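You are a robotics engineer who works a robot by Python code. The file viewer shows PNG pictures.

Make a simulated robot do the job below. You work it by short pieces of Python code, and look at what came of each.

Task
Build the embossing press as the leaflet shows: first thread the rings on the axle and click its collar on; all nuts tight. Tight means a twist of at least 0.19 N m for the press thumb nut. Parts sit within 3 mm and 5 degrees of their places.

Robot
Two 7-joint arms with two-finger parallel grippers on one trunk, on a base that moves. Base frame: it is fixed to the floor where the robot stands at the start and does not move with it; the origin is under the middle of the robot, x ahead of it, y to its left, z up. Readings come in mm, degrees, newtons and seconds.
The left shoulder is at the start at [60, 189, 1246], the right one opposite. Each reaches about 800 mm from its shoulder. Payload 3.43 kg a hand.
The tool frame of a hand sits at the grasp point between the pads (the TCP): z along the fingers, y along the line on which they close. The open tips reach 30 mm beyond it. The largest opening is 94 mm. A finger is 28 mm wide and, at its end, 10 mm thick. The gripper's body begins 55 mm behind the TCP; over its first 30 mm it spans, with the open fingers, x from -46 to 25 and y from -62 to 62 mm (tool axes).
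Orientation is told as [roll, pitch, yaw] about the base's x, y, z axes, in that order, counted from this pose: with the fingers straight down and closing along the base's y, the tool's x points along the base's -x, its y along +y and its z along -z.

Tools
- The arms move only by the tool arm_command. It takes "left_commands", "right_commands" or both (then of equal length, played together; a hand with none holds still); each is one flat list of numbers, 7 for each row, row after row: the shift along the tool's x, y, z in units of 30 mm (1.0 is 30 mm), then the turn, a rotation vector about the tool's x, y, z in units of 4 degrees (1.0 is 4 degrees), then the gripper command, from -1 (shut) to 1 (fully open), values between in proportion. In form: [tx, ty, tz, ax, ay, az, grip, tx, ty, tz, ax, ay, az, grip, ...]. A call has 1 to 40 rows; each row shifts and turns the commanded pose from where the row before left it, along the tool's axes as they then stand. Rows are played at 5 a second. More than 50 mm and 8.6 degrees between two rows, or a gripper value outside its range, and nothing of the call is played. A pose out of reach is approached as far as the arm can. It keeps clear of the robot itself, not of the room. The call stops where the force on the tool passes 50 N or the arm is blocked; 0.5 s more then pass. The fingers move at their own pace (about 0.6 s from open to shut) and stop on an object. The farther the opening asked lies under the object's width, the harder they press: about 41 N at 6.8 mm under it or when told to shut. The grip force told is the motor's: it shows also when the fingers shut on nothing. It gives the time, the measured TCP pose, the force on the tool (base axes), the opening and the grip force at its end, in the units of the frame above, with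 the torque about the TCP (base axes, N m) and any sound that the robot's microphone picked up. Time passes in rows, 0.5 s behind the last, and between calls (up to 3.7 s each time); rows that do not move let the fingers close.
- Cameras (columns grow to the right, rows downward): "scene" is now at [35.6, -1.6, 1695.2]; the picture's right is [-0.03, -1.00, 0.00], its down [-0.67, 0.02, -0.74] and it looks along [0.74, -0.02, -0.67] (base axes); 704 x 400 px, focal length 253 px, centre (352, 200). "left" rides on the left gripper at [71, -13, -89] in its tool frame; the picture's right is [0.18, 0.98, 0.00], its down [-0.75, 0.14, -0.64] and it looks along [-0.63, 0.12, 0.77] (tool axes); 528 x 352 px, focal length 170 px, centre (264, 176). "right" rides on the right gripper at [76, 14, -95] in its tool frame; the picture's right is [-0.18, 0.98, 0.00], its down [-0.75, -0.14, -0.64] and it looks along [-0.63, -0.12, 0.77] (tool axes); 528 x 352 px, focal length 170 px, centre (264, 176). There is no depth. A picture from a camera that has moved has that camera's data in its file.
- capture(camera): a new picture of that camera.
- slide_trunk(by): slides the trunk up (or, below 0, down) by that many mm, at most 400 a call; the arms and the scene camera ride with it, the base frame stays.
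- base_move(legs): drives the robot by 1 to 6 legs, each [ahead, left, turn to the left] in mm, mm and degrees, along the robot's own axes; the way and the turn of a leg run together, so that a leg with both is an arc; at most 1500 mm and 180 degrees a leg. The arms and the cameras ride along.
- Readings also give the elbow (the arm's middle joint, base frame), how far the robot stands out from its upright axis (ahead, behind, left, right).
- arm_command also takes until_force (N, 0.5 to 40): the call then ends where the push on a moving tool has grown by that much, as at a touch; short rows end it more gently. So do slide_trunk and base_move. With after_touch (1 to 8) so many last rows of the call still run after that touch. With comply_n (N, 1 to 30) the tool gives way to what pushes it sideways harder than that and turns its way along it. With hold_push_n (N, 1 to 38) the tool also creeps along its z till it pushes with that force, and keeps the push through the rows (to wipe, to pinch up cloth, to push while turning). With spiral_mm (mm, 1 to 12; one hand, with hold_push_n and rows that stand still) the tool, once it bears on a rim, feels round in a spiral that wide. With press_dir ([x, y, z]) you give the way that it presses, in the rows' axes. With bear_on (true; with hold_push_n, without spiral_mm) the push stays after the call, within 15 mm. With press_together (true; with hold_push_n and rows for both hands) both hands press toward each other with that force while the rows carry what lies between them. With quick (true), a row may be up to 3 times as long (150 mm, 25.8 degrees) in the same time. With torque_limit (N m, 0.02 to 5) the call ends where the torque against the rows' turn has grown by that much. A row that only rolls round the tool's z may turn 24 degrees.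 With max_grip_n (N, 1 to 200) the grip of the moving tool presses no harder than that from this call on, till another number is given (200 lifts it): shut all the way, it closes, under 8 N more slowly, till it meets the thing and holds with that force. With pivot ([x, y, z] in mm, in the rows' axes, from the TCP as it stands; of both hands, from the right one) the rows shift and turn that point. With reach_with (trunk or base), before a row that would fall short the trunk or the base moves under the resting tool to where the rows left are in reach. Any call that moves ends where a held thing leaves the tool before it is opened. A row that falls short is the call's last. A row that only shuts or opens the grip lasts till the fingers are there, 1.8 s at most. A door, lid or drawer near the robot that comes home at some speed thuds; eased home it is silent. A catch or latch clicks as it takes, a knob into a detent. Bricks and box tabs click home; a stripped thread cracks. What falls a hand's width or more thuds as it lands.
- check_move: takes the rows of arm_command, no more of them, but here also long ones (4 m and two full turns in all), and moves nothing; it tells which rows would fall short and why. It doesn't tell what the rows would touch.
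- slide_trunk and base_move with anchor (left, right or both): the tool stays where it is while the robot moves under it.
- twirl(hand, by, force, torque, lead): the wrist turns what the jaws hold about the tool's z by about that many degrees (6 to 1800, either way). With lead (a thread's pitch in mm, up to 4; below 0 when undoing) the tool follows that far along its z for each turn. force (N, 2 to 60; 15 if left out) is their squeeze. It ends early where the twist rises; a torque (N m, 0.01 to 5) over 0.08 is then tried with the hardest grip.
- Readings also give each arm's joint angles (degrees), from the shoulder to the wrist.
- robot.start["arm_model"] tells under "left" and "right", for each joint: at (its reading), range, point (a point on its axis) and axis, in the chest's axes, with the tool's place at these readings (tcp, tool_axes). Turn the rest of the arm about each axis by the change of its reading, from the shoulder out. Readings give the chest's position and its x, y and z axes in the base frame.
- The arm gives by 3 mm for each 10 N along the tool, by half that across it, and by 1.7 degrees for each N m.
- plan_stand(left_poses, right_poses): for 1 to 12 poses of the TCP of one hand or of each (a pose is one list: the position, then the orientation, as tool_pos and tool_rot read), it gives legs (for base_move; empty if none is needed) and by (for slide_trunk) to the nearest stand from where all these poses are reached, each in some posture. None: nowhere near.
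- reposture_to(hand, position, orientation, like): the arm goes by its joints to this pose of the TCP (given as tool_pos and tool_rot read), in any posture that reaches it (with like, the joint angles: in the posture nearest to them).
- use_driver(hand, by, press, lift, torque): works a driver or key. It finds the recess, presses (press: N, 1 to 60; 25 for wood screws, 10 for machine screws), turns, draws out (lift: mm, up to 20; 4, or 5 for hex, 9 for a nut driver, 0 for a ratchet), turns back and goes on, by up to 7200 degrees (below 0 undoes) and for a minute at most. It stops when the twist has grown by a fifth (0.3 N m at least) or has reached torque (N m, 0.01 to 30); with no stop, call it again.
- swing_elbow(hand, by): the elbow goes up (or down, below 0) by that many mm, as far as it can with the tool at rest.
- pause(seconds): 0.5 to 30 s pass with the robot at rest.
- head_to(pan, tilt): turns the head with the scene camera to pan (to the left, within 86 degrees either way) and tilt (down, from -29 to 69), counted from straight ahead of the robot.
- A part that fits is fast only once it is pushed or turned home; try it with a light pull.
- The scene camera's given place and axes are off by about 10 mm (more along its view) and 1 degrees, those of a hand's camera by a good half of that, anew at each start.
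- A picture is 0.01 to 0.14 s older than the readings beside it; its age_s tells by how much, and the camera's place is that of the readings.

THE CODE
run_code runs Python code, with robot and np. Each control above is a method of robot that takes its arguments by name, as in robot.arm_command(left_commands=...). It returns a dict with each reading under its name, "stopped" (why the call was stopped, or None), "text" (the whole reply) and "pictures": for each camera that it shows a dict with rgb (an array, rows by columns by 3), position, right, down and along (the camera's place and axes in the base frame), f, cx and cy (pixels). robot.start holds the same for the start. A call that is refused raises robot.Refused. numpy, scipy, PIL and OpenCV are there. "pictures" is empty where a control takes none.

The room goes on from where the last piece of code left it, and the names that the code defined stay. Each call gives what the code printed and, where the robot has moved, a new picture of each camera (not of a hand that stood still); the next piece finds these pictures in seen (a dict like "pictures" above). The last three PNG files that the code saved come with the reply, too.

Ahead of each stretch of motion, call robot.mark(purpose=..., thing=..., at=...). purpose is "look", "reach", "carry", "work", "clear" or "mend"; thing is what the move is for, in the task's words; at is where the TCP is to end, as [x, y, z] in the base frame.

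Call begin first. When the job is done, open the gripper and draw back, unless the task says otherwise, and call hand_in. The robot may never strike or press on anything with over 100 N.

Request:
begin()

```text
The code runs in /workdir/runs/start0.
t: 0.0
left_tool_pos: [255.5, 364.7, 1207.8]
left_tool_rot: [0.1, 0.0, 0.0]
left_ft_force: [-0.2, -0.5, 0.1]
left_wrist_torque: [0.04, -0.01, 0.03]
left_grip_width: 94.3
left_finger_force: 0.1
left_joint angles: [42.0, -0.8, 1.4, 130.0, 0.0, 49.4, -42.0]
left_elbow: [83.6, 210.9, 1563.0]
right_tool_pos: [326.3, -125.4, 1207.4]
right_tool_rot: [-0.1, 0.0, 0.0]
right_ft_force: [0.5, -0.1, 0.1]
right_wrist_torque: [-0.01, 0.0, 0.02]
right_grip_width: 94.2
right_finger_force: 0.1
right_joint angles: [-13.4, 1.9, -0.3, 128.7, 0.0, 49.7, 13.3]
right_elbow: [102.8, -177.9, 1561.4]
trunk travel left (down, up): [-818.0, 172.0]
robot x, y, heading: [-2.3, -1.0, 0.2]
stands out: [375.0, 230.0, 427.0, 267.0]
chest position: [0.3, -0.5, 1244.0]
chest axes: [[1.0, 0.0, -0.0005], [0.0, 1.0, -0.0005], [0.0005, 0.0005, 1.0]]
head pan, tilt: [-1.5, 42.0]
at 0 s; pictures: scene, right, left
```

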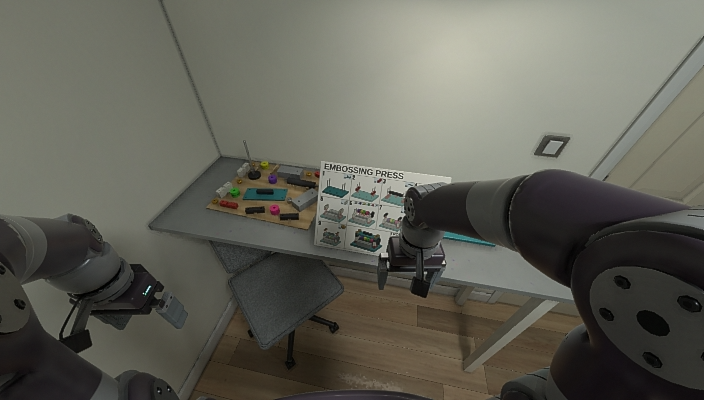

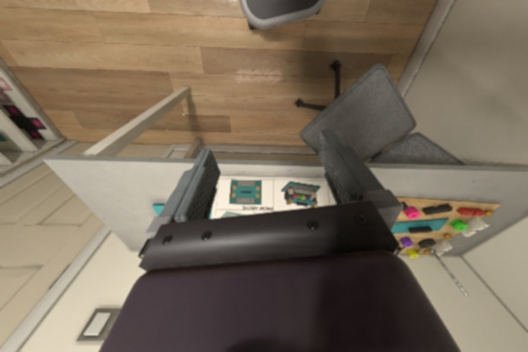

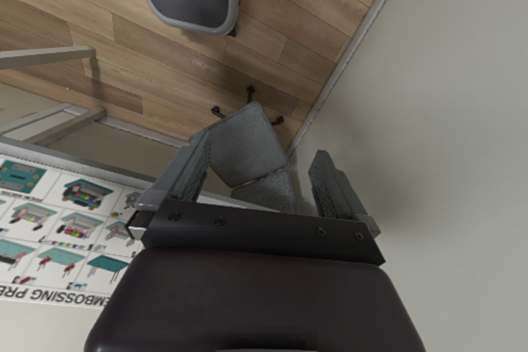

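```python
from PIL import Image
import json
print(robot.start.keys())
print(robot.start['arm_model'])
p=robot.start['pictures']
for k,v in p.items():
    print(k,{a:b for a,b in v.items() if a!='rgb'})
def crop(pic,box,s,name):
    im=Image.fromarray(pic['rgb'] if isinstance(pic,dict) else pic).crop(box)
    im=im.resize((int(im.width*s),int(im.height*s)),Image.LANCZOS); im.save(name)
crop(p['scene'],(140,120,520,300),4,'a.png')
print([m for m in dir(robot) if not m.startswith('_')])
```

```text
dict_keys(['stopped', 'text', 't', 'left_tool_pos', 'left_tool_rot', 'left_ft_force', 'left_wrist_torque', 'left_grip_width', 'left_finger_force', 'left_joint angles', 'left_elbow', 'right_tool_pos', 'right_tool_rot', 'right_ft_force', 'right_wrist_torque', 'right_grip_width', 'right_finger_force', 'right_joint angles', 'right_elbow', 'trunk travel left (down, up)', 'robot x, y, heading', 'stands out', 'chest position', 'chest axes', 'head pan, tilt', 'pictures', 'arm_model'])
{'left': {'at': [42.02, -0.82, 1.42, 130.0, -0.01, 49.4, -42.01], 'range': [[-129.0, 129.0], [-18.0, 155.0], [-26.0, 95.0], [2.0, 147.0], [-164.0, 164.0], [-115.0, 55.0], [-172.0, 172.0]], 'point': [[59.4, 188.3, -99.5], [59.4, 188.2, 0.5], [57.6, 186.6, 159.3], [84.5, 210.8, 317.7], [150.1, 270.0, 287.8], [254.0, 363.5, 168.2], [254.0, 363.5, 98.2]], 'axis': [[-0.0005, -0.0005, 1.0], [-0.6694, 0.7429, 0.0], [-0.6694, 0.7429, 0.0], [-0.6694, 0.7429, 0.0], [-0.5644, -0.5086, 0.6502], [-0.6693, 0.743, 0.0001], [-0.0005, -0.0006, 1.0]], 'slides': [False, False, False, False, False, False, False], 'tcp': [254.1, 363.6, -36.8], 'tool_axes': [[-1.0, 0.0, -0.0005], [0.0, 1.0, 0.0006], [0.0005, 0.0006, -1.0]]}, 'right': {'at': [-13.37, 1.91, -0.31, 128.72, 0.02, 49.69, 13.34], 'range': [[-129.0, 129.0], [-18.0, 155.0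], [-26.0, 95.0], [2.0, 147.0], [-164.0, 164.0], [-115.0, 55.0], [-172.0, 172.0]], 'point': [[59.4, -189.4, -99.7], [59.4, -189.5, 0.3], [64.4, -188.3, 159.0], [102.4, -179.4, 316.8], [188.4, -158.9, 287.3], [324.9, -126.4, 168.3], [325.0, -126.3, 98.3]], 'axis': [[0.0005, 0.0005, -1.0], [-0.2312, 0.9729, 0.0004], [-0.2312, 0.9729, 0.0004], [-0.2312, 0.9729, 0.0004], [0.7421, 0.1766, -0.6466], [-0.2311, 0.9729, 0.0006], [0.0004, 0.0007, -1.0]], 'slides': [False, False, False, False, False, False, False], 'tcp': [325.0, -126.3, -36.7], 'tool_axes': [[-1.0, -0.0003, -0.0004], [-0.0003, 1.0, 0.0007], [0.0004, 0.0007, -1.0]]}}
scene {'position': array([ 3.5600e+01, -1.6000e+00,  1.6952e+03]), 'right': array([-2.560e-02, -9.997e-01,  5.000e-04]), 'down': array([-0.6696,  0.0168, -0.7426]), 'along': array([ 0.7423, -0.0194, -0.6698]), 'f': 252.6, 'cx': 352.0, 'cy': 200.0, 'age_s': 0.029}
right {'position': array([ 249.8, -111.7, 1302.7]), 'right': array([ 0.1835,  0.9831, -0.001 ]), 'down': array([ 0.7546, -0.1402,  0.6411]), 'along': array([ 0.63  , -0.1183, -0.7674]), 'f': 170.4, 'cx': 264.0, 'cy': 176.0, 'age_s': 0.035}
left {'position': array([ 184.2,  351.1, 1296.1]), 'right': array([-0.1846,  0.9828, -0.0011]), 'down': array([0.7537, 0.1422, 0.6415]), 'along': array([ 0.6307,  0.1176, -0.7671]), 'f': 170.4, 'cx': 264.0, 'cy': 176.0, 'age_s': 0.022}
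['Refused', 'start']
at 0 s; pictures: a.png
```

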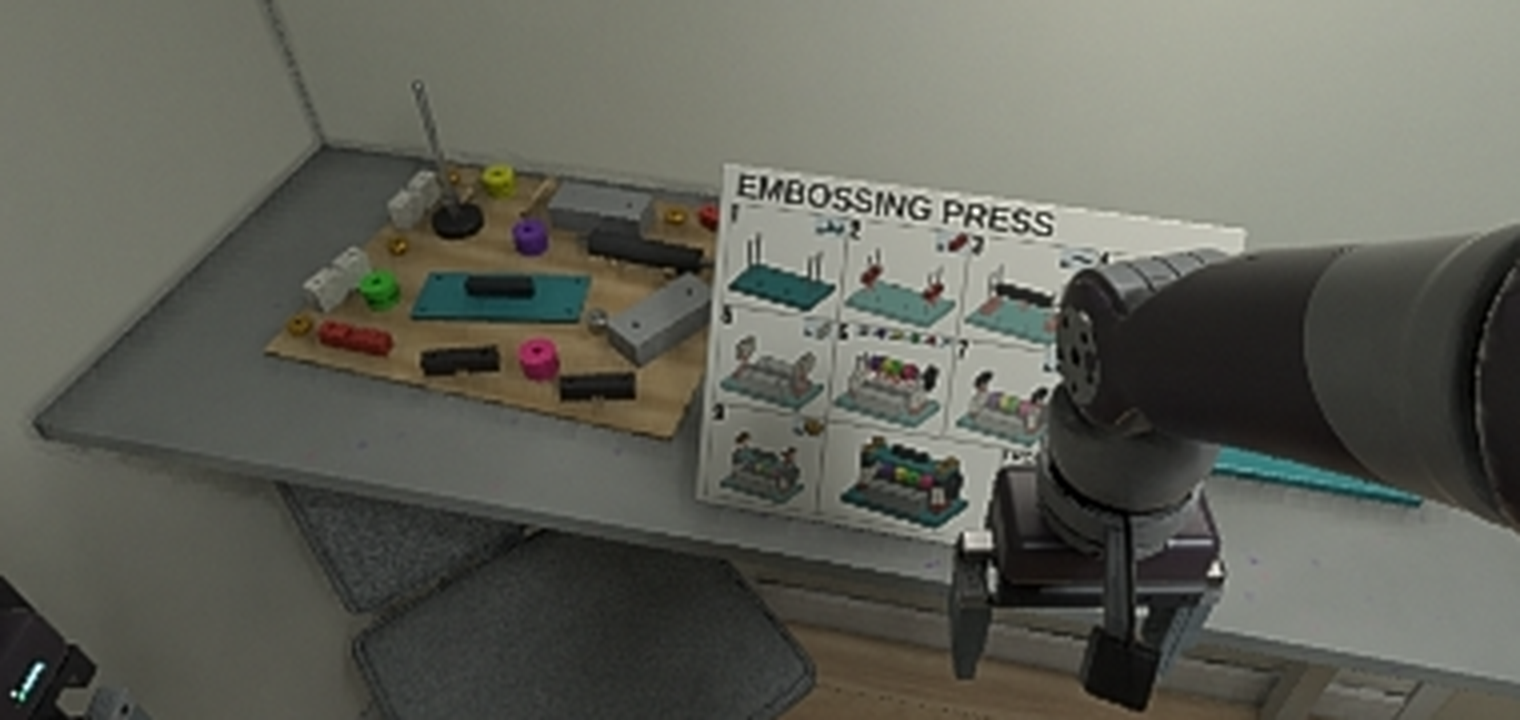

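```python
crop(p['scene'],(0,0,704,400),2.2,'a.png')
im=Image.fromarray(p['right']['rgb']).rotate(180).resize((1584,1056),Image.LANCZOS); im.save('b.png')
im=Image.fromarray(p['left']['rgb']).rotate(180).resize((1584,1056),Image.LANCZOS); im.save('c.png')
```

```text
at 0 s; pictures: a.png, b.png, c.png
```

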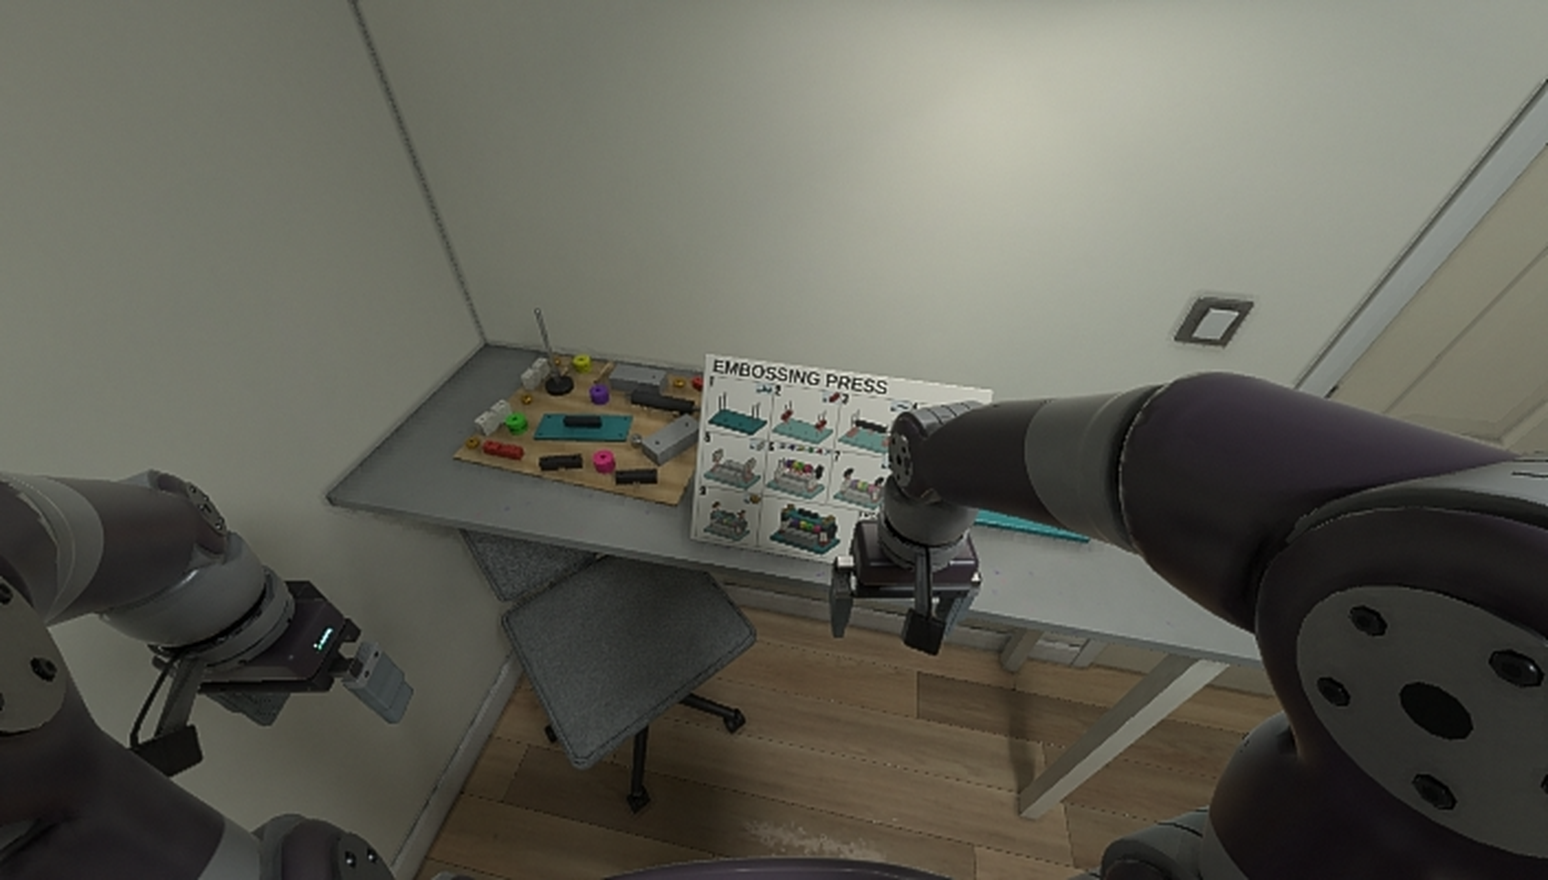

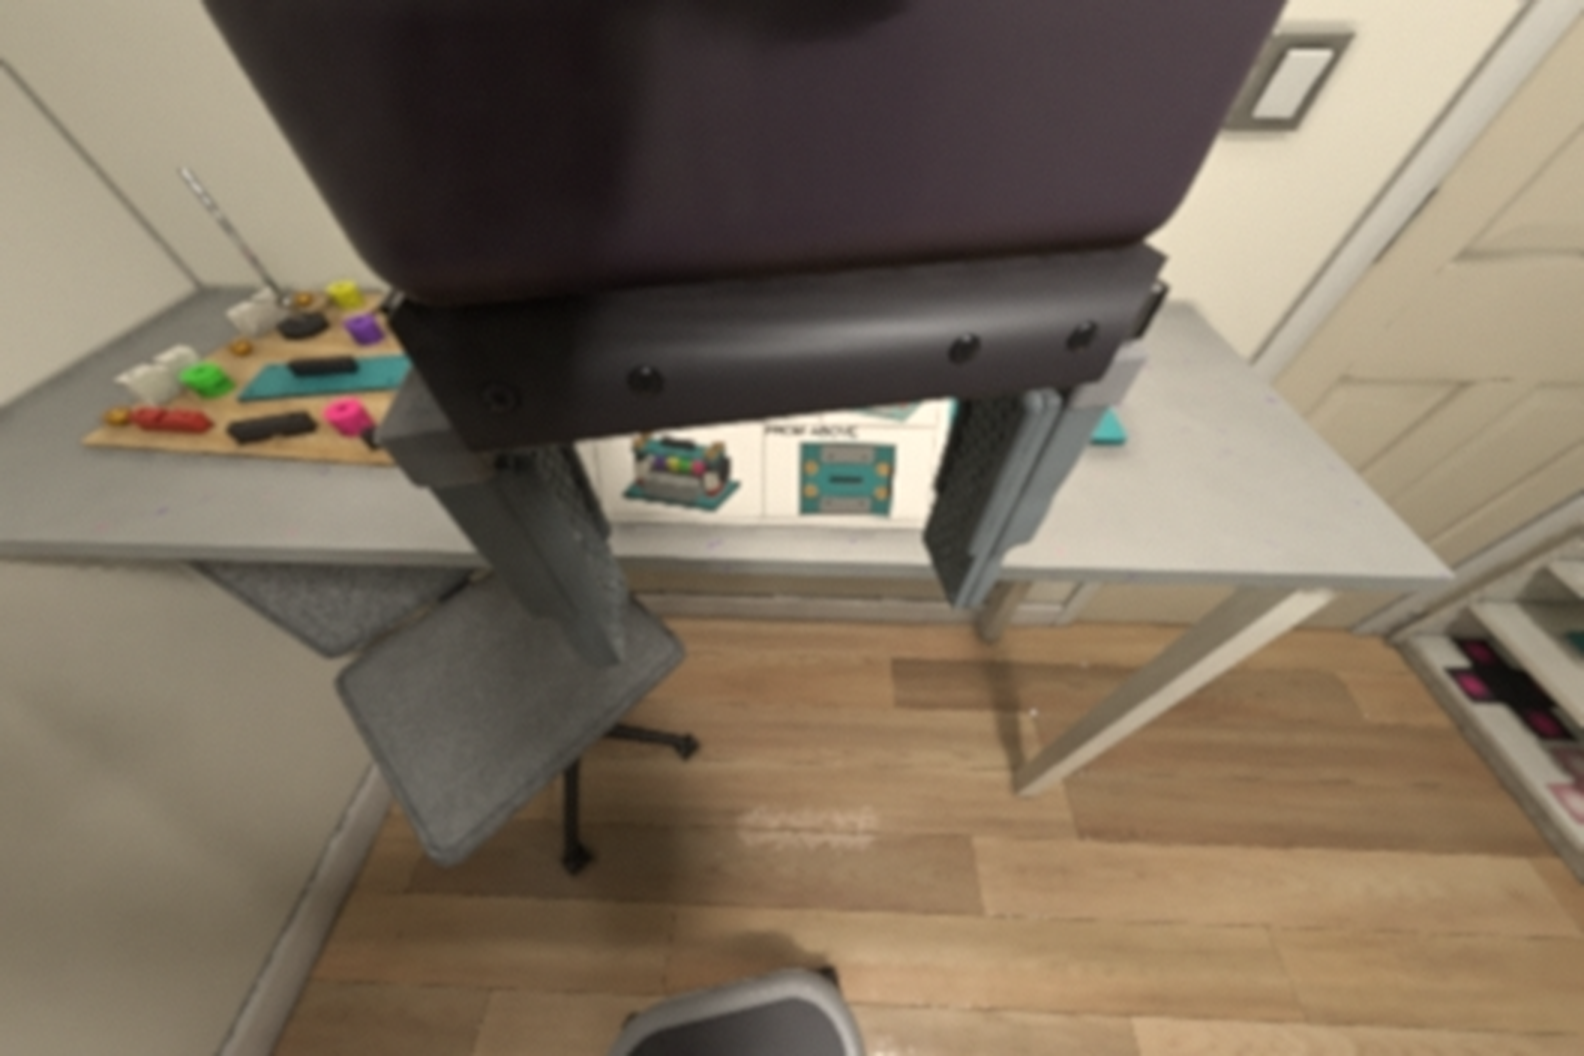

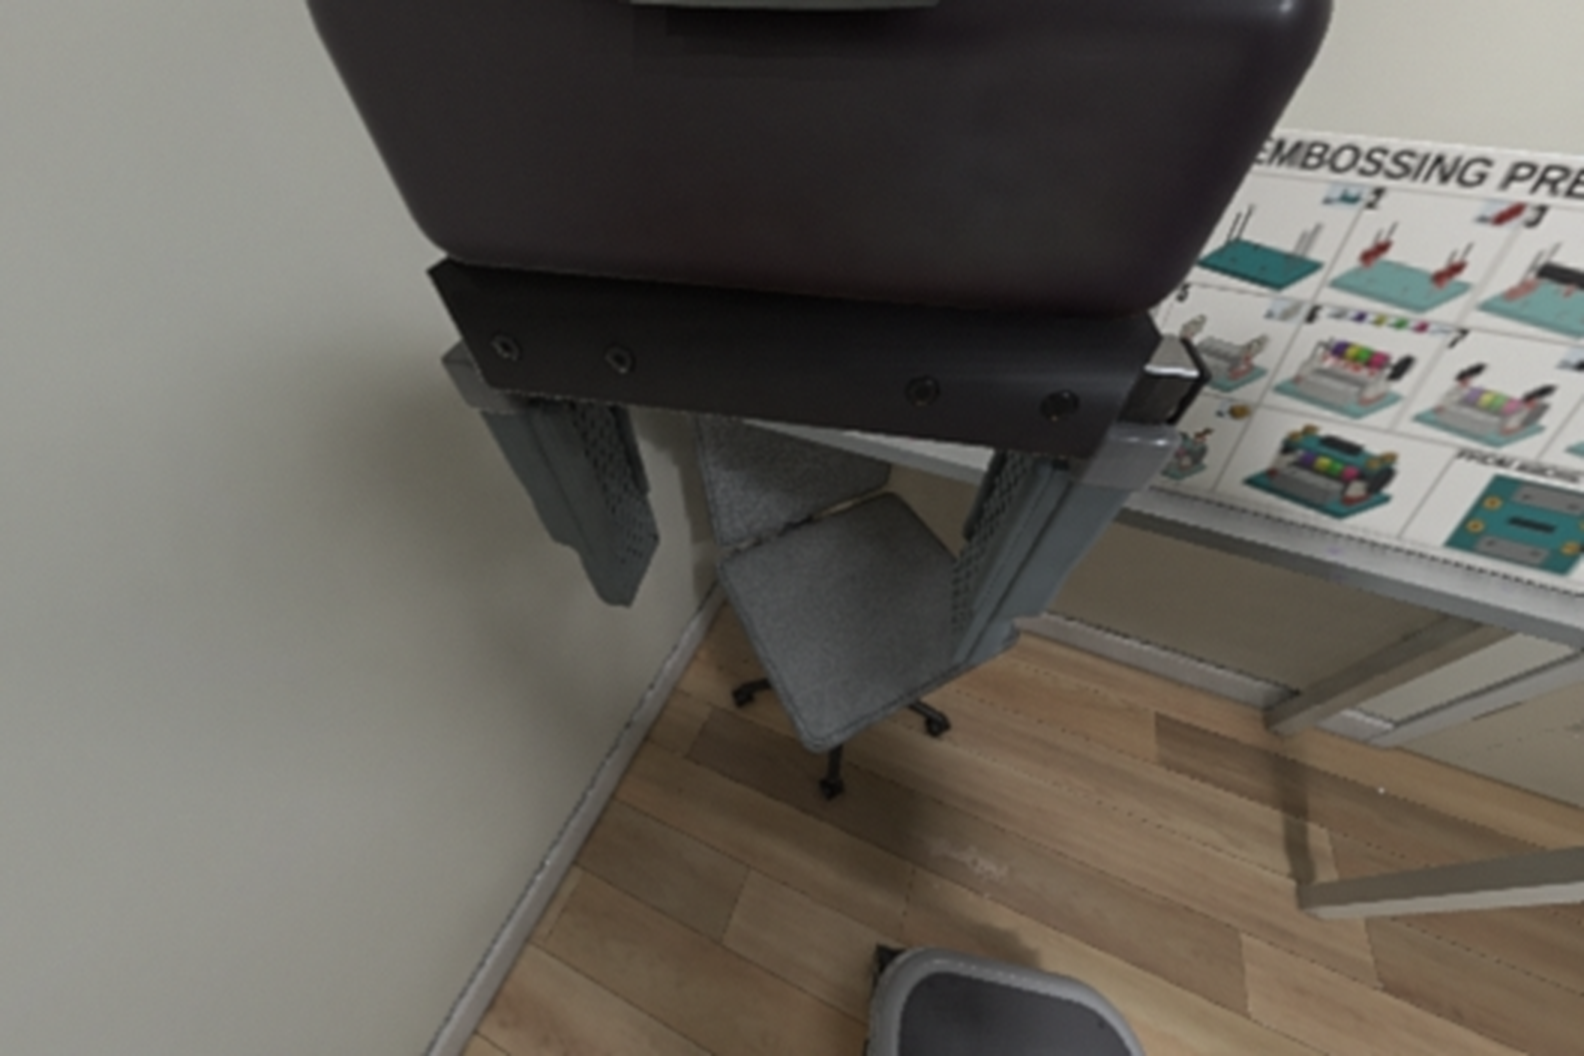

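```python
np.set_printoptions(precision=1,suppress=True,linewidth=160)
def ray(c,u,v):
    d=np.array(c['along'])+np.array(c['right'])*(u-c['cx'])/c['f']+np.array(c['down'])*(v-c['cy'])/c['f']
    return np.array(c['position'],float),d/np.linalg.norm(d)
def onz(c,u,v,z):
    o,d=ray(c,u,v); return o+d*(z-o[2])/d[2]
def proj(c,P):
    d=np.asarray(P,float)-c['position']
    z=d@c['along']; return np.stack([c['cx']+c['f']*(d@c['right'])/z,c['cy']+c['f']*(d@c['down'])/z],-1)
def tri(obs):
    A=np.zeros((3,3));b=np.zeros(3)
    for c,u,v in obs:
        o,d=ray(c,u,v);M=np.eye(3)-np.outer(d,d);A+=M;b+=M@o
    P=np.linalg.solve(A,b)
    return P,[np.round(proj(c,P)-[u,v],1) for c,u,v in obs]
S=p['scene'];Rr=p['right'];L=p['left']
def r180(x,y): return 528-x/3,352-y/3
def s4(x,y): return 140+x/4,120+y/4
def s22(x,y): return x/2.2,y/2.2
print('board corner',tri([(S,*s4(265,352)),(Rr,*r180(84,441))]))
print('green',tri([(S,*s4(379,288)),(Rr,*r180(207,379))]))
print('pink',tri([(S,*s4(538,358)),(Rr,*r180(347,417))]))
print('axle top',tri([(S,*s4(418,86)),(Rr,*r180(184,173))]))
print('corner',tri([(S,*s4(322,147)),(Rr,*r180(200,288))]))
print('teal corner',tri([(S,*s4(1422,502)),(Rr,*r180(1126,441))]))
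print('leaflet final',tri([(S,*s4(903,480)),(Rr,*r180(682,472)),(L,*r180(1322,470))]))
print('chair corner',tri([(S,*s22(580,768)),(Rr,*r180(445,866)),(L,*r180(817,752))]))
print('chair corner2',tri([(S,*s22(757,637)),(Rr,*r180(685,655))]))
print('chair corner3',tri([(S,*s22(502,617)),(Rr,*r180(337,682)),(L,*r180(718,565))]))
print('wheel',tri([(S,*s22(638,802)),(Rr,*r180(575,860)),(L,*r180(831,790))]))
print('wheel2',tri([(S,*s22(735,722)),(Rr,*r180(687,746)),(L,*r180(936,724))]))
print('leg foot',tri([(S,*s22(1026,815)),(Rr,*r180(1022,793)),(L,*r180(1305,915))]))
```

```text
board corner (array([877.7, 640.1, 897.2]), [array([-0.3,  0.7]), array([-0.3,  0.9])])
green (array([965.4, 535.1, 914.4]), [array([-0.5,  0.9]), array([-0.4,  1.1])])
pink (array([836.4, 319.4, 919.6]), [array([-0.4,  0.8]), array([-0.4,  1. ])])
axle top (array([1103.9,  476.2, 1104.9]), [array([-0.8,  0.9]), array([-0.8,  1.2])])
corner (array([1325.4,  741.1,  886.1]), [array([-0.5,  0.7]), array([-0.4,  0.8])])
teal corner (array([ 616.5, -561.4,  925.8]), [array([0.1, 0.1]), array([0.1, 0.1])])
leaflet final (array([619.9, -71.2, 964.1]), [array([1.1, 1.1]), array([1. , 1.1]), array([0.8, 0.3])])
chair corner (array([436.1, 364.3, 442. ]), [array([4.1, 0.4]), array([ 3.1, -0.2]), array([1.5, 0.3])])
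chair corner2 (array([782.4,  23.3, 297.1]), [array([0.3, 1.7]), array([0.5, 1.5])])
chair corner3 (array([775.2, 632. , 429.4]), [array([4.7, 2.6]), array([2.9, 1.4]), array([2.1, 1.1])])
wheel (array([485.3, 322.2,  25.7]), [array([3.3, 0.4]), array([ 2.2, -0.4]), array([0.9, 0.4])])
wheel2 (array([687.4,  80.4,  -1. ]), [array([2.4, 0.5]), array([1.8, 0.3]), array([ 0.4, -0. ])])
leg foot (array([ 444.9, -693.2,  -37.4]), [array([1.9, 0.7]), array([2. , 0.3]), array([-0.8, -0.3])])
at 0 s; pictures: none, as the robot has not moved
```

```python
import cv2
from PIL import ImageDraw
def ortho(c,z,x0,x1,y0,y1,res,name=None,grid=100):
    # image: up = +x, left = +y
    xs=np.arange(x1,x0,-res);ys=np.arange(y1,y0,-res)
    X,Y=np.meshgrid(xs,ys,indexing='ij')
    P=np.stack([X,Y,np.full_like(X,z)],-1).astype(float)
    uv=proj(c,P).astype(np.float32)
    img=cv2.remap(c['rgb'],uv[...,0]-0.5,uv[...,1]-0.5,cv2.INTER_CUBIC)
    im=Image.fromarray(img);d=ImageDraw.Draw(im)
    if grid:
        for x in np.arange(np.ceil(x0/grid)*grid,x1,grid):
            r=(x1-x)/res;d.line([(0,r),(12,r)],fill=(255,0,0));d.text((14,r-5),str(int(x)),fill=(255,255,0))
            for y in np.arange(np.ceil(y0/grid)*grid,y1,grid):
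                cc=(y1-y)/res;d.line([(cc-2,r),(cc+2,r)],fill=(255,0,0));d.line([(cc,r-2),(cc,r+2)],fill=(255,0,0))
        for y in np.arange(np.ceil(y0/grid)*grid,y1,grid):
            cc=(y1-y)/res;d.line([(cc,0),(cc,12)],fill=(255,0,0));d.text((cc-8,14),str(int(y)),fill=(255,255,0))
    if name: im.save(name)
    return im
ortho(S,895,300,1450,-1000,900,1.3,'a.png')
ortho(Rr,895,300,1450,-1100,900,1.3,'b.png')
for n,(u,v) in dict(fl=s22(328,497),bl=s22(485,344),fr=s22(1260,662),leafBL=s4(697,497)).items(): print(n,onz(S,u,v,890))
for n,(u,v) in dict(fr=r180(1452,573),br=r180(1190,302),bl=r180(200,288)).items(): print(n,onz(Rr,u,v,890))
for (u,v) in [s22(395,870),s22(520,650),s22(1300,690)]: print('floor',onz(S,u,v,0))
for (u,v) in [r180(280,1056),r180(390,790),r180(1400,645),r180(1584,880),r180(700,618)]: print('floorR',onz(Rr,u,v,0))
for (u,v) in [r180(470,1056),r180(725,600)]: print('floorL',onz(L,u,v,0))
```

```text
fl [784.5 845.7 890. ]
bl [1330.5  739.   890. ]
fr [ 412.7 -740.3  890. ]
leafBL [668.5 132.2 890. ]
fr [ 413.7 -801.7  890. ]
br [ 950.8 -919.4  890. ]
bl [1306.1  730.7  890. ]
floor [364.7 919.2   0. ]
floor [929.  791.2   0. ]
floor [  739.9 -1619.      0. ]
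floorR [281.1 809.1   0. ]
floorR [710.1 751.4   0. ]
floorR [  590.9 -1903.2     0. ]
floorR [   62.2 -1778.7     0. ]
floorR [1034.2   11.6    0. ]
floorL [-55.1 885.5   0. ]
floorL [940.4 693.2   0. ]
at 0 s; pictures: a.png, b.png
```

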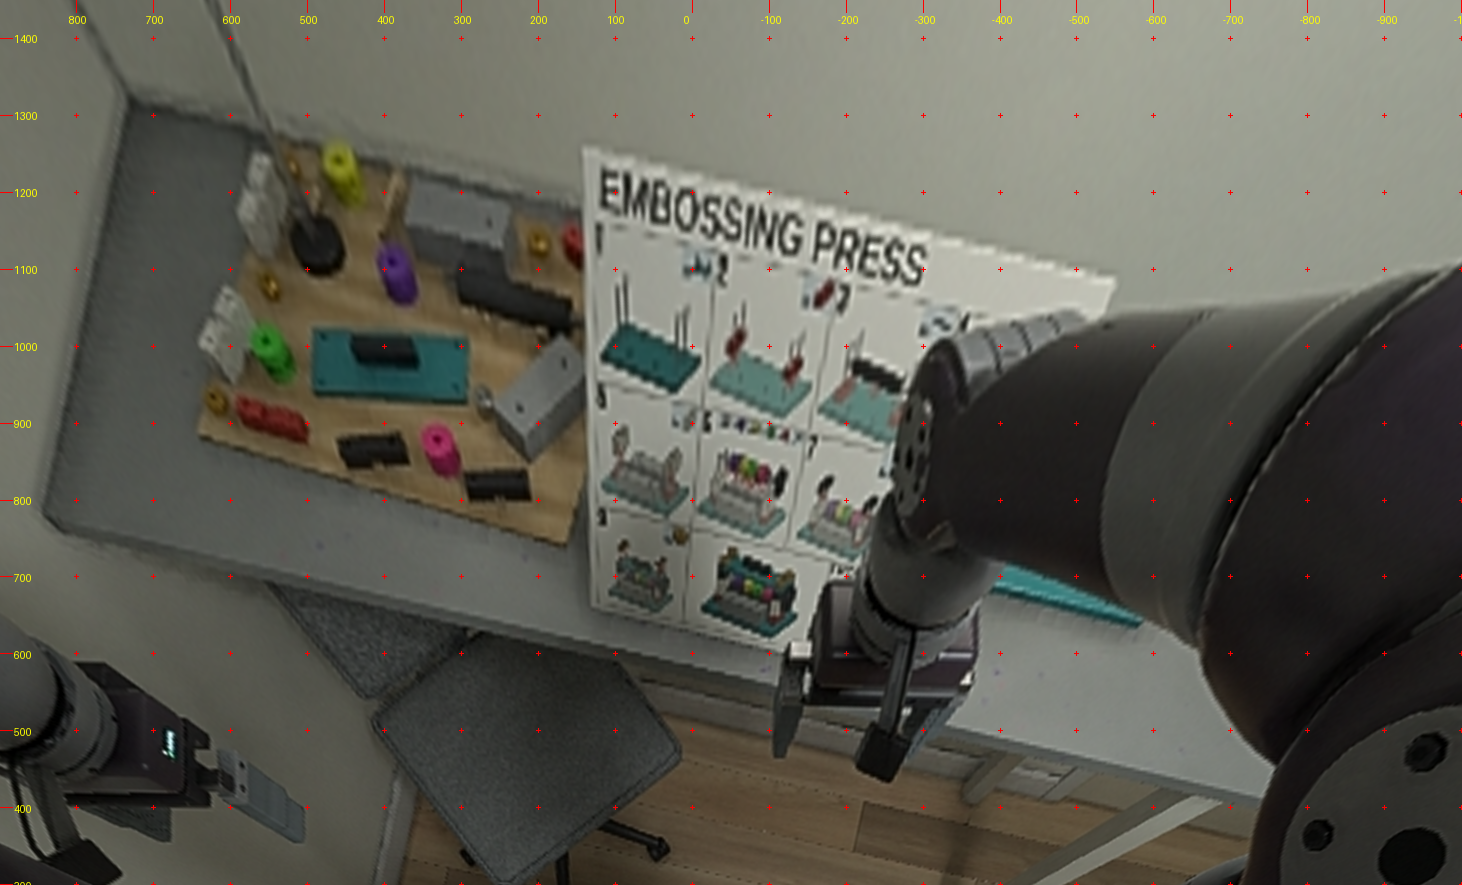

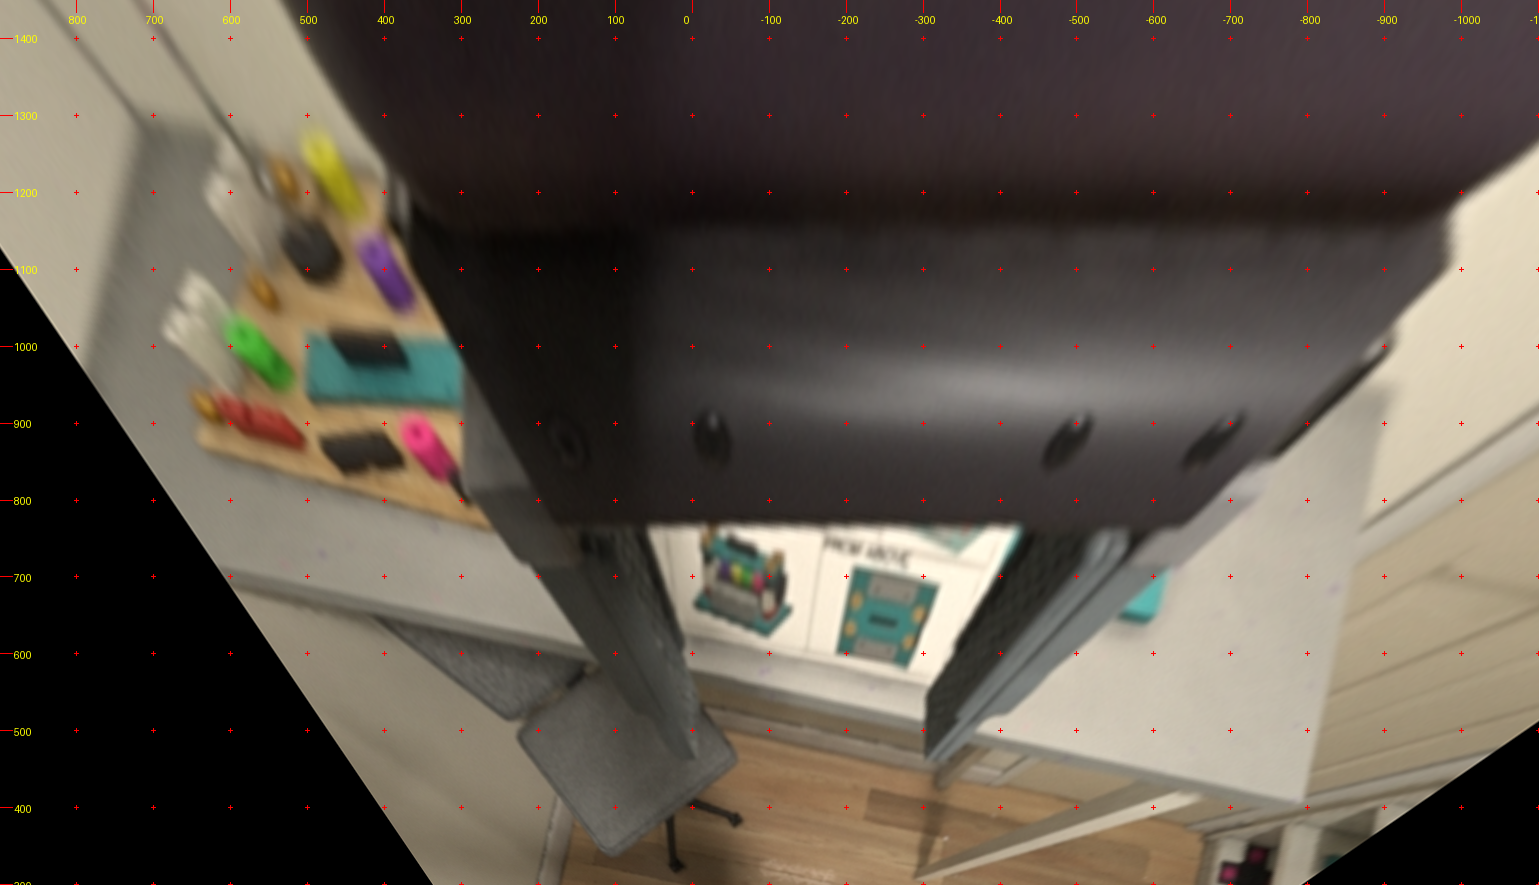

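```python
th=np.radians(-12.5);U=np.array([np.cos(th),np.sin(th)]);V=np.array([-np.sin(th),np.cos(th)])
def uv(P): return np.array([P[:2]@U,P[:2]@V]+list(P[2:]))
for n,q in dict(c1=s22(580,768),c2=s22(757,637),c3=s22(502,617),c4=s22(705,570),back=s22(497,600)).items(): print(n,onz(S,*q,440),uv(onz(S,*q,440)))
for n,q in dict(c1=r180(445,866),c2=r180(685,655),c3=r180(337,682)).items(): print('R',n,onz(Rr,*q,440))
for n,q in dict(c1=r180(817,752),c4=r180(893,492),c3=r180(718,565)).items(): print('L',n,onz(L,*q,440))
for n,q in dict(w1=s22(638,802),w2=s22(735,722),w3=s22(550,735)).items(): print(n,onz(S,*q,25),uv(onz(S,*q,25)))
print('L w3',onz(L,*r180(742,697),25))
print('letter P',tri([(S,*s4(940,212)),(L,*r180(1520,174))]))
print('letter B',tri([(S,*s4(790,192)),(L,*r180(1310,157))]))
for z in (0,100,200,300):
    print(z,'baseR',[onz(Rr,*r180(*q),z) for q in [(830,972),(790,968),(660,998),(625,1020),(862,1050)]])
    print(z,'baseL',[onz(L,*r180(*q),z) for q in [(880,948),(920,948),(1080,982),(1140,1050),(870,1040)]])
for P in ([1235,520,915,0,0,0],[1210,450,915,0,0,0],[900,620,915,0,0,0],[700,-450,950,0,0,0]):
    try:
        r=robot.plan_stand(left_poses=[P]);print(P,r['text'])
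    except Exception as e: print(e)
```

```text
c1 [438.8 383.7 440. ] [345.4 469.6 440. ]
c2 [715.9  22.4 440. ] [694.1 176.8 440. ]
c3 [785.4 657.4 440. ] [624.5 811.8 440. ]
c4 [911.8 161.1 440. ] [855.3 354.7 440. ]
back [834.1 686.4 440. ] [665.8 850.7 440. ]
R c1 [434.8 352.8 440. ]
R c2 [697.4   2.1 440. ]
R c3 [757.7 605.2 440. ]
L c1 [437. 357. 440.]
L c4 [1038.6  272.1  440. ]
L c3 [762.3 613.7 440. ]
w1 [487.9 341.4  25. ] [402.4 438.9  25. ]
w2 [680.8  94.1  25. ] [644.3 239.3  25. ]
w3 [659.  615.5  25. ] [510.1 743.5  25. ]
L w3 [656.  567.5  25. ]
letter P (array([ 736.1, -102.9, 1177.1]), [array([1.1, 2. ]), array([0.8, 3.4])])
letter B (array([ 771.2,   25.3, 1174.4]), [array([1.5, 2.2]), array([1. , 3.8])])
0 baseR [array([ 211.4, -180.2,    0. ]), array([ 231.3, -105.6,    0. ]), array([234.1, 142.2,   0. ]), array([215.6, 206.1,   0. ]), array([  98. , -212.3,    0. ])]
0 baseL [array([227.5, 182.4,   0. ]), array([242. , 105.4,   0. ]), array([ 247.6, -194.4,    0. ]), array([ 172.1, -284.1,    0. ]), array([ 95.9, 190.4,   0. ])]
100 baseR [array([ 214.3, -174.9,  100. ]), array([ 232.7, -106. ,  100. ]), array([235.3, 122.7, 100. ]), array([218.3, 181.7, 100. ]), array([ 109.7, -204.5,  100. ])]
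100 baseL [array([224.2, 195.4, 100. ]), array([237.5, 124.3, 100. ]), array([ 242.7, -152.3,  100. ]), array([ 173. , -235.1,  100. ]), array([102.7, 202.8, 100. ])]
200 baseR [array([ 217.3, -169.7,  200. ]), array([ 234.1, -106.5,  200. ]), array([236.5, 103.2, 200. ]), array([220.9, 157.3, 200. ]), array([ 121.3, -196.8,  200. ])]
200 baseL [array([220.8, 208.4, 200. ]), array([233.1, 143.3, 200. ]), array([ 237.8, -110.2,  200. ]), array([ 174. , -186.1,  200. ]), array([109.5, 215.2, 200. ])]
300 baseR [array([ 220.2, -164.4,  300. ]), array([ 235.5, -107. ,  300. ]), array([237.7,  83.7, 300. ]), array([223.5, 132.9, 300. ]), array([ 133. , -189.1,  300. ])]
300 baseL [array([217.5, 221.5, 300. ]), array([228.6, 162.2, 300. ]), array([232.9, -68.1, 300. ]), array([ 174.9, -137.1,  300. ]), array([116.3, 227.6, 300. ])]
[1235, 520, 915, 0, 0, 0] legs: None
by: None
[1210, 450, 915, 0, 0, 0] legs: None
by: None
[900, 620, 915, 0, 0, 0] legs: [[225.0, 450.0, 0.0], [0.0, 0.0, -30.0]]
by: -100.0
[700, -450, 950, 0, 0, 0] legs: [[225.0, -450.0, 0.0]]
by: 0.0
at 0 s; pictures: scene
```

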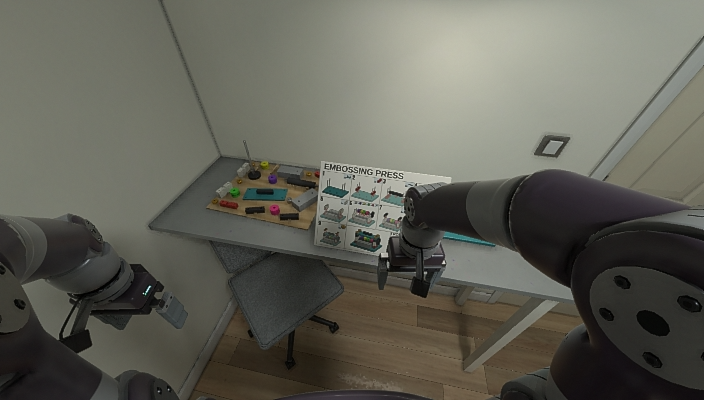

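```python
from scipy.spatial.transform import Rotation as Rot, Slerp
R0=np.diag([-1.,1,-1])
def rpy2R(r): return Rot.from_euler('xyz',r,degrees=True).as_matrix()@R0
def R2rpy(R): return Rot.from_matrix(R@R0.T).as_euler('xyz',degrees=True)
ST=dict(robot.start); LOG=[]
def upd(r):
    for k,v in r.items():
        if k!='pictures': ST[k]=v
    LOG.append({k:v for k,v in r.items() if k!='pictures'})
    return r
def pose(h): return np.array(ST[h+'_tool_pos'],float),rpy2R(ST[h+'_tool_rot'])
GR={'left':1.0,'right':1.0}
def gcmd(w): return float(np.clip(w/47.0-1,-1,1))
def path(P0,R0_,wps,g0,step=42.,astep=7.5,blend=40.,ease=True):
    """wps: list of (P,R,grip or None). rounded polyline, sampled at row rate"""
    Ps=[np.array(P0,float)];Rs=[R0_];gs=[g0]
    for w in wps:
        Ps.append(np.array(w[0],float));Rs.append(Rs[-1] if w[1] is None else w[1]);gs.append(gs[-1] if len(w)<3 or w[2] is None else w[2])
    n=len(Ps)-1
    sl=Slerp(np.arange(n+1),Rot.from_matrix(np.array(Rs)))
    ts=np.linspace(0,n,200*n+1);PA=np.array(Ps)
    lin=lambda t:np.stack([np.interp(t,np.arange(n+1),PA[:,k]) for k in range(3)],-1)
    Q=lin(ts)
    for i in range(1,n):
        l0=np.linalg.norm(PA[i]-PA[i-1]);l1=np.linalg.norm(PA[i+1]-PA[i])
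        if min(l0,l1)<1e-3: continue
        b=min(blend,0.45*l0,0.45*l1);a0=i-b/l0;a1=i+b/l1
        m=(ts>a0)&(ts<a1);s=np.where(ts[m]<i,0.5*(ts[m]-a0)/(i-a0),0.5+0.5*(ts[m]-i)/(a1-i))[:,None]
        Q[m]=(1-s)**2*lin(a0)+2*s*(1-s)*PA[i]+s*s*lin(a1)
    RR=sl(ts)
    dl=np.linalg.norm(np.diff(Q,axis=0),axis=1)/step
    da=np.degrees((RR[:-1].inv()*RR[1:]).magnitude())/astep
    c=np.concatenate([[0],np.cumsum(np.maximum(np.maximum(dl,da),1e-7))])
    return ts,Q,RR,np.interp(ts,np.arange(n+1),gs),c
def sample(pa,N=None,ease=True):
    ts,Q,RR,G,c=pa;T=c[-1]
    if N is None: N=max(1,int(np.ceil(T+(1.2 if ease and T>1.5 else 0))))
    w=np.ones(N)
    if ease and N>=4 and N-1.1>=T: w[0]=0.55;w[-1]=0.35
    s=np.cumsum(w)/w.sum()*T
    out=[]
    sl=Slerp(ts,RR)
    for si in s:
        t=float(np.clip(np.interp(si,c,ts),0,ts[-1]))
        out.append((np.array([np.interp(t,ts,Q[:,k]) for k in range(3)]),sl(t).as_matrix(),float(np.interp(t,ts,G))))
    return out
def torows(P,R,pts):
    rows=[]
    for Pn,Rn,g in pts:
        d=R.T@(Pn-P)/30.;a=np.degrees(Rot.from_matrix(R.T@Rn).as_rotvec())/4.
        rows.append([*map(float,d),*map(float,a),float(np.clip(g,-1,1))]);P,R=Pn,Rn
    return rows
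flat=lambda rows:[x for r in rows for x in r]
def brief(r,hs=('left','right')):
    print('t',r.get('t'),'stopped:',r.get('stopped'))
    for h in hs:
        if h+'_tool_pos' in r: print(' ',h,r[h+'_tool_pos'],r[h+'_tool_rot'],'F',r.get(h+'_ft_force'),'T',r.get(h+'_wrist_torque'),'w',r.get(h+'_grip_width'),'gf',r.get(h+'_finger_force'),'q',r.get(h+'_joint angles'))
    keys=('t:','left_','right_','trunk travel','robot x','stands out','chest','head pan')
    for l in r['text'].split('\n'):
        if not l.startswith(keys) and l.strip(): print('  |',l)
def mkrows(left=None,right=None,**kw):
    pas={h:path(*pose(h),w,GR[h],**kw) for h,w in (('left',left),('right',right)) if w}
    N=max(len(sample(pa)) for pa in pas.values())
    return {h:torows(*pose(h),sample(pa,N)) for h,pa in pas.items()}
def play(rows,quiet=False,**kw):
    N=len(next(iter(rows.values())))
    for i in range(0,N,40):
        r=upd(robot.arm_command(**{h+'_commands':flat(v[i:i+40]) for h,v in rows.items()},**kw))
        for h,v in rows.items(): GR[h]=v[i:i+40][-1][6]
        if r['stopped']: break
    if not quiet: brief(r,tuple(rows))
    return r
def go(left=None,right=None,step=42.,astep=7.5,blend=40.,quiet=False,**kw):
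    return play(mkrows(left,right,step=step,astep=astep,blend=blend),quiet=quiet,**kw)
def chk(left=None,right=None,**kw):
    rows=mkrows(left,right,**kw)
    r=robot.check_move(**{h+'_commands':flat(v[:40]) for h,v in rows.items()});print(len(next(iter(rows.values()))),r['text']);return r
def basepose():
    c=ST['chest position'];a=np.array(ST['chest axes'])
    return np.array([c[0],c[1],np.degrees(np.arctan2(a[0][1],a[0][0]))])
def legs_to(*tg):
    x,y,h=basepose();out=[]
    for X,Y,H in tg:
        t=np.radians(h);d=np.array([[np.cos(t),np.sin(t)],[-np.sin(t),np.cos(t)]])@[X-x,Y-y];w=np.radians(H-h)
        if abs(w)>1e-4:
            M=np.array([[np.sin(w),-(1-np.cos(w))],[1-np.cos(w),np.sin(w)]])/w;d=np.linalg.solve(M,d)
        out.append([float(d[0]),float(d[1]),float(H-h)]);x,y,h=X,Y,H
    return out
def drive(*tg,**kw):
    r=upd(robot.base_move(legs=legs_to(*tg),**kw));brief(r,());print('  base',basepose(),r['robot x, y, heading'],'chest',r['chest position'],'out',r['stands out']);return r
def W(u,v,z=None):
    q=u*U+v*V
    return q if z is None else np.array([q[0],q[1],z])
chk(right=[([230,-470,1210],rpy2R([0,0,0]))])
robot.mark(purpose='look',thing='leaflet',at=[400,-570,1210])
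r=go(right=[([230,-470,1210],rpy2R([0,0,0]))])
r=drive((*W(280,0),-12.5))
print(r['text'])
```

```text
10 every row is in reach
t 2.5 stopped: None
  right [228.8, -470.7, 1209.9] [0.2, 0.0, 0.0] F [0.4, -1.1, -1.2] T [0.01, 0.0, -0.03] w 94.2 gf 0.0 q [59.1, 10.2, 0.8, 116.3, 0.1, 52.9, -59.1]
  | right joints allow a turn about the tool's z of: [230.0, -110.0]
t 4.9 stopped: None
  base [274.1 -59.3 -12.5] [271.7, -57.9, -12.5] chest [274.1, -59.3, 1245.2] out [311.0, 246.0, 426.0, 533.0]
t: 4.9
left_tool_pos: [601.6, 240.8, 1208.6]
left_tool_rot: [0.0, 0.1, -12.6]
left_ft_force: [-0.3, -0.4, -0.4]
left_wrist_torque: [0.01, 0.02, 0.01]
left_grip_width: 94.3
left_finger_force: 0.1
left_joint angles: [42.0, -0.8, 1.4, 130.0, 0.0, 49.4, -42.0]
left_elbow: [401.6, 129.7, 1564.3]
right_tool_pos: [395.4, -568.8, 1210.9]
right_tool_rot: [0.1, 0.1, -12.4]
right_ft_force: [0.7, 0.3, 0.0]
right_wrist_torque: [0.01, -0.01, -0.04]
right_grip_width: 94.2
right_finger_force: 0.1
right_joint angles: [58.9, 10.2, 0.8, 116.2, -0.1, 52.9, -58.9]
right_elbow: [319.9, -346.4, 1553.1]
trunk travel left (down, up): [-818.0, 172.0]
robot x, y, heading: [271.7, -57.9, -12.5]
stands out: [311.0, 246.0, 426.0, 533.0]
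chest position: [274.1, -59.3, 1245.2]
chest axes: [[0.9762, -0.217, -0.0014], [0.217, 0.9762, 0.0004], [0.0013, -0.0007, 1.0]]
head pan, tilt: [-1.5, 42.0]
at 5 s; pictures: scene, right, left
```

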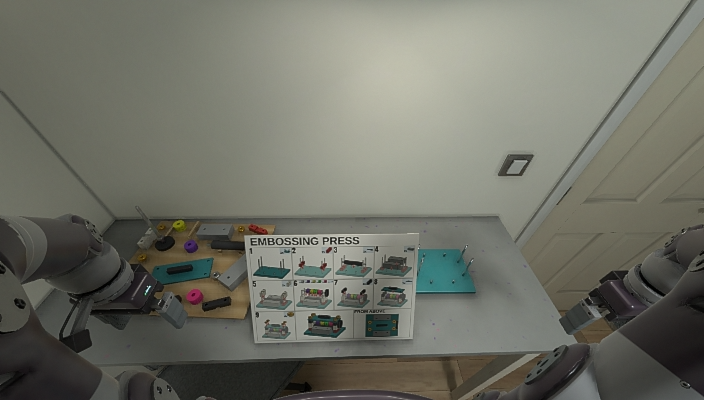

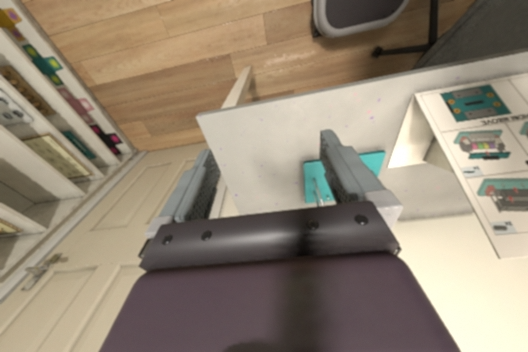

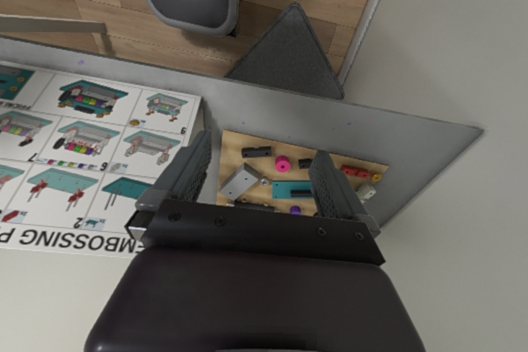

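```python
PICS={'p0':p,'p1':dict(seen)}
p1=PICS['p1']
crop(p1['scene'],(240,228,425,348),8,'a.png')
im=Image.fromarray(p1['left']['rgb']).crop((0,50,220,265)).rotate(180);im.resize((1320,1290),Image.LANCZOS).save('b.png')
im=Image.fromarray(p1['left']['rgb']).crop((205,115,405,225)).rotate(180);im.resize((1600,880),Image.LANCZOS).save('c.png')
```

```text
at 5 s; pictures: a.png, b.png, c.png
```

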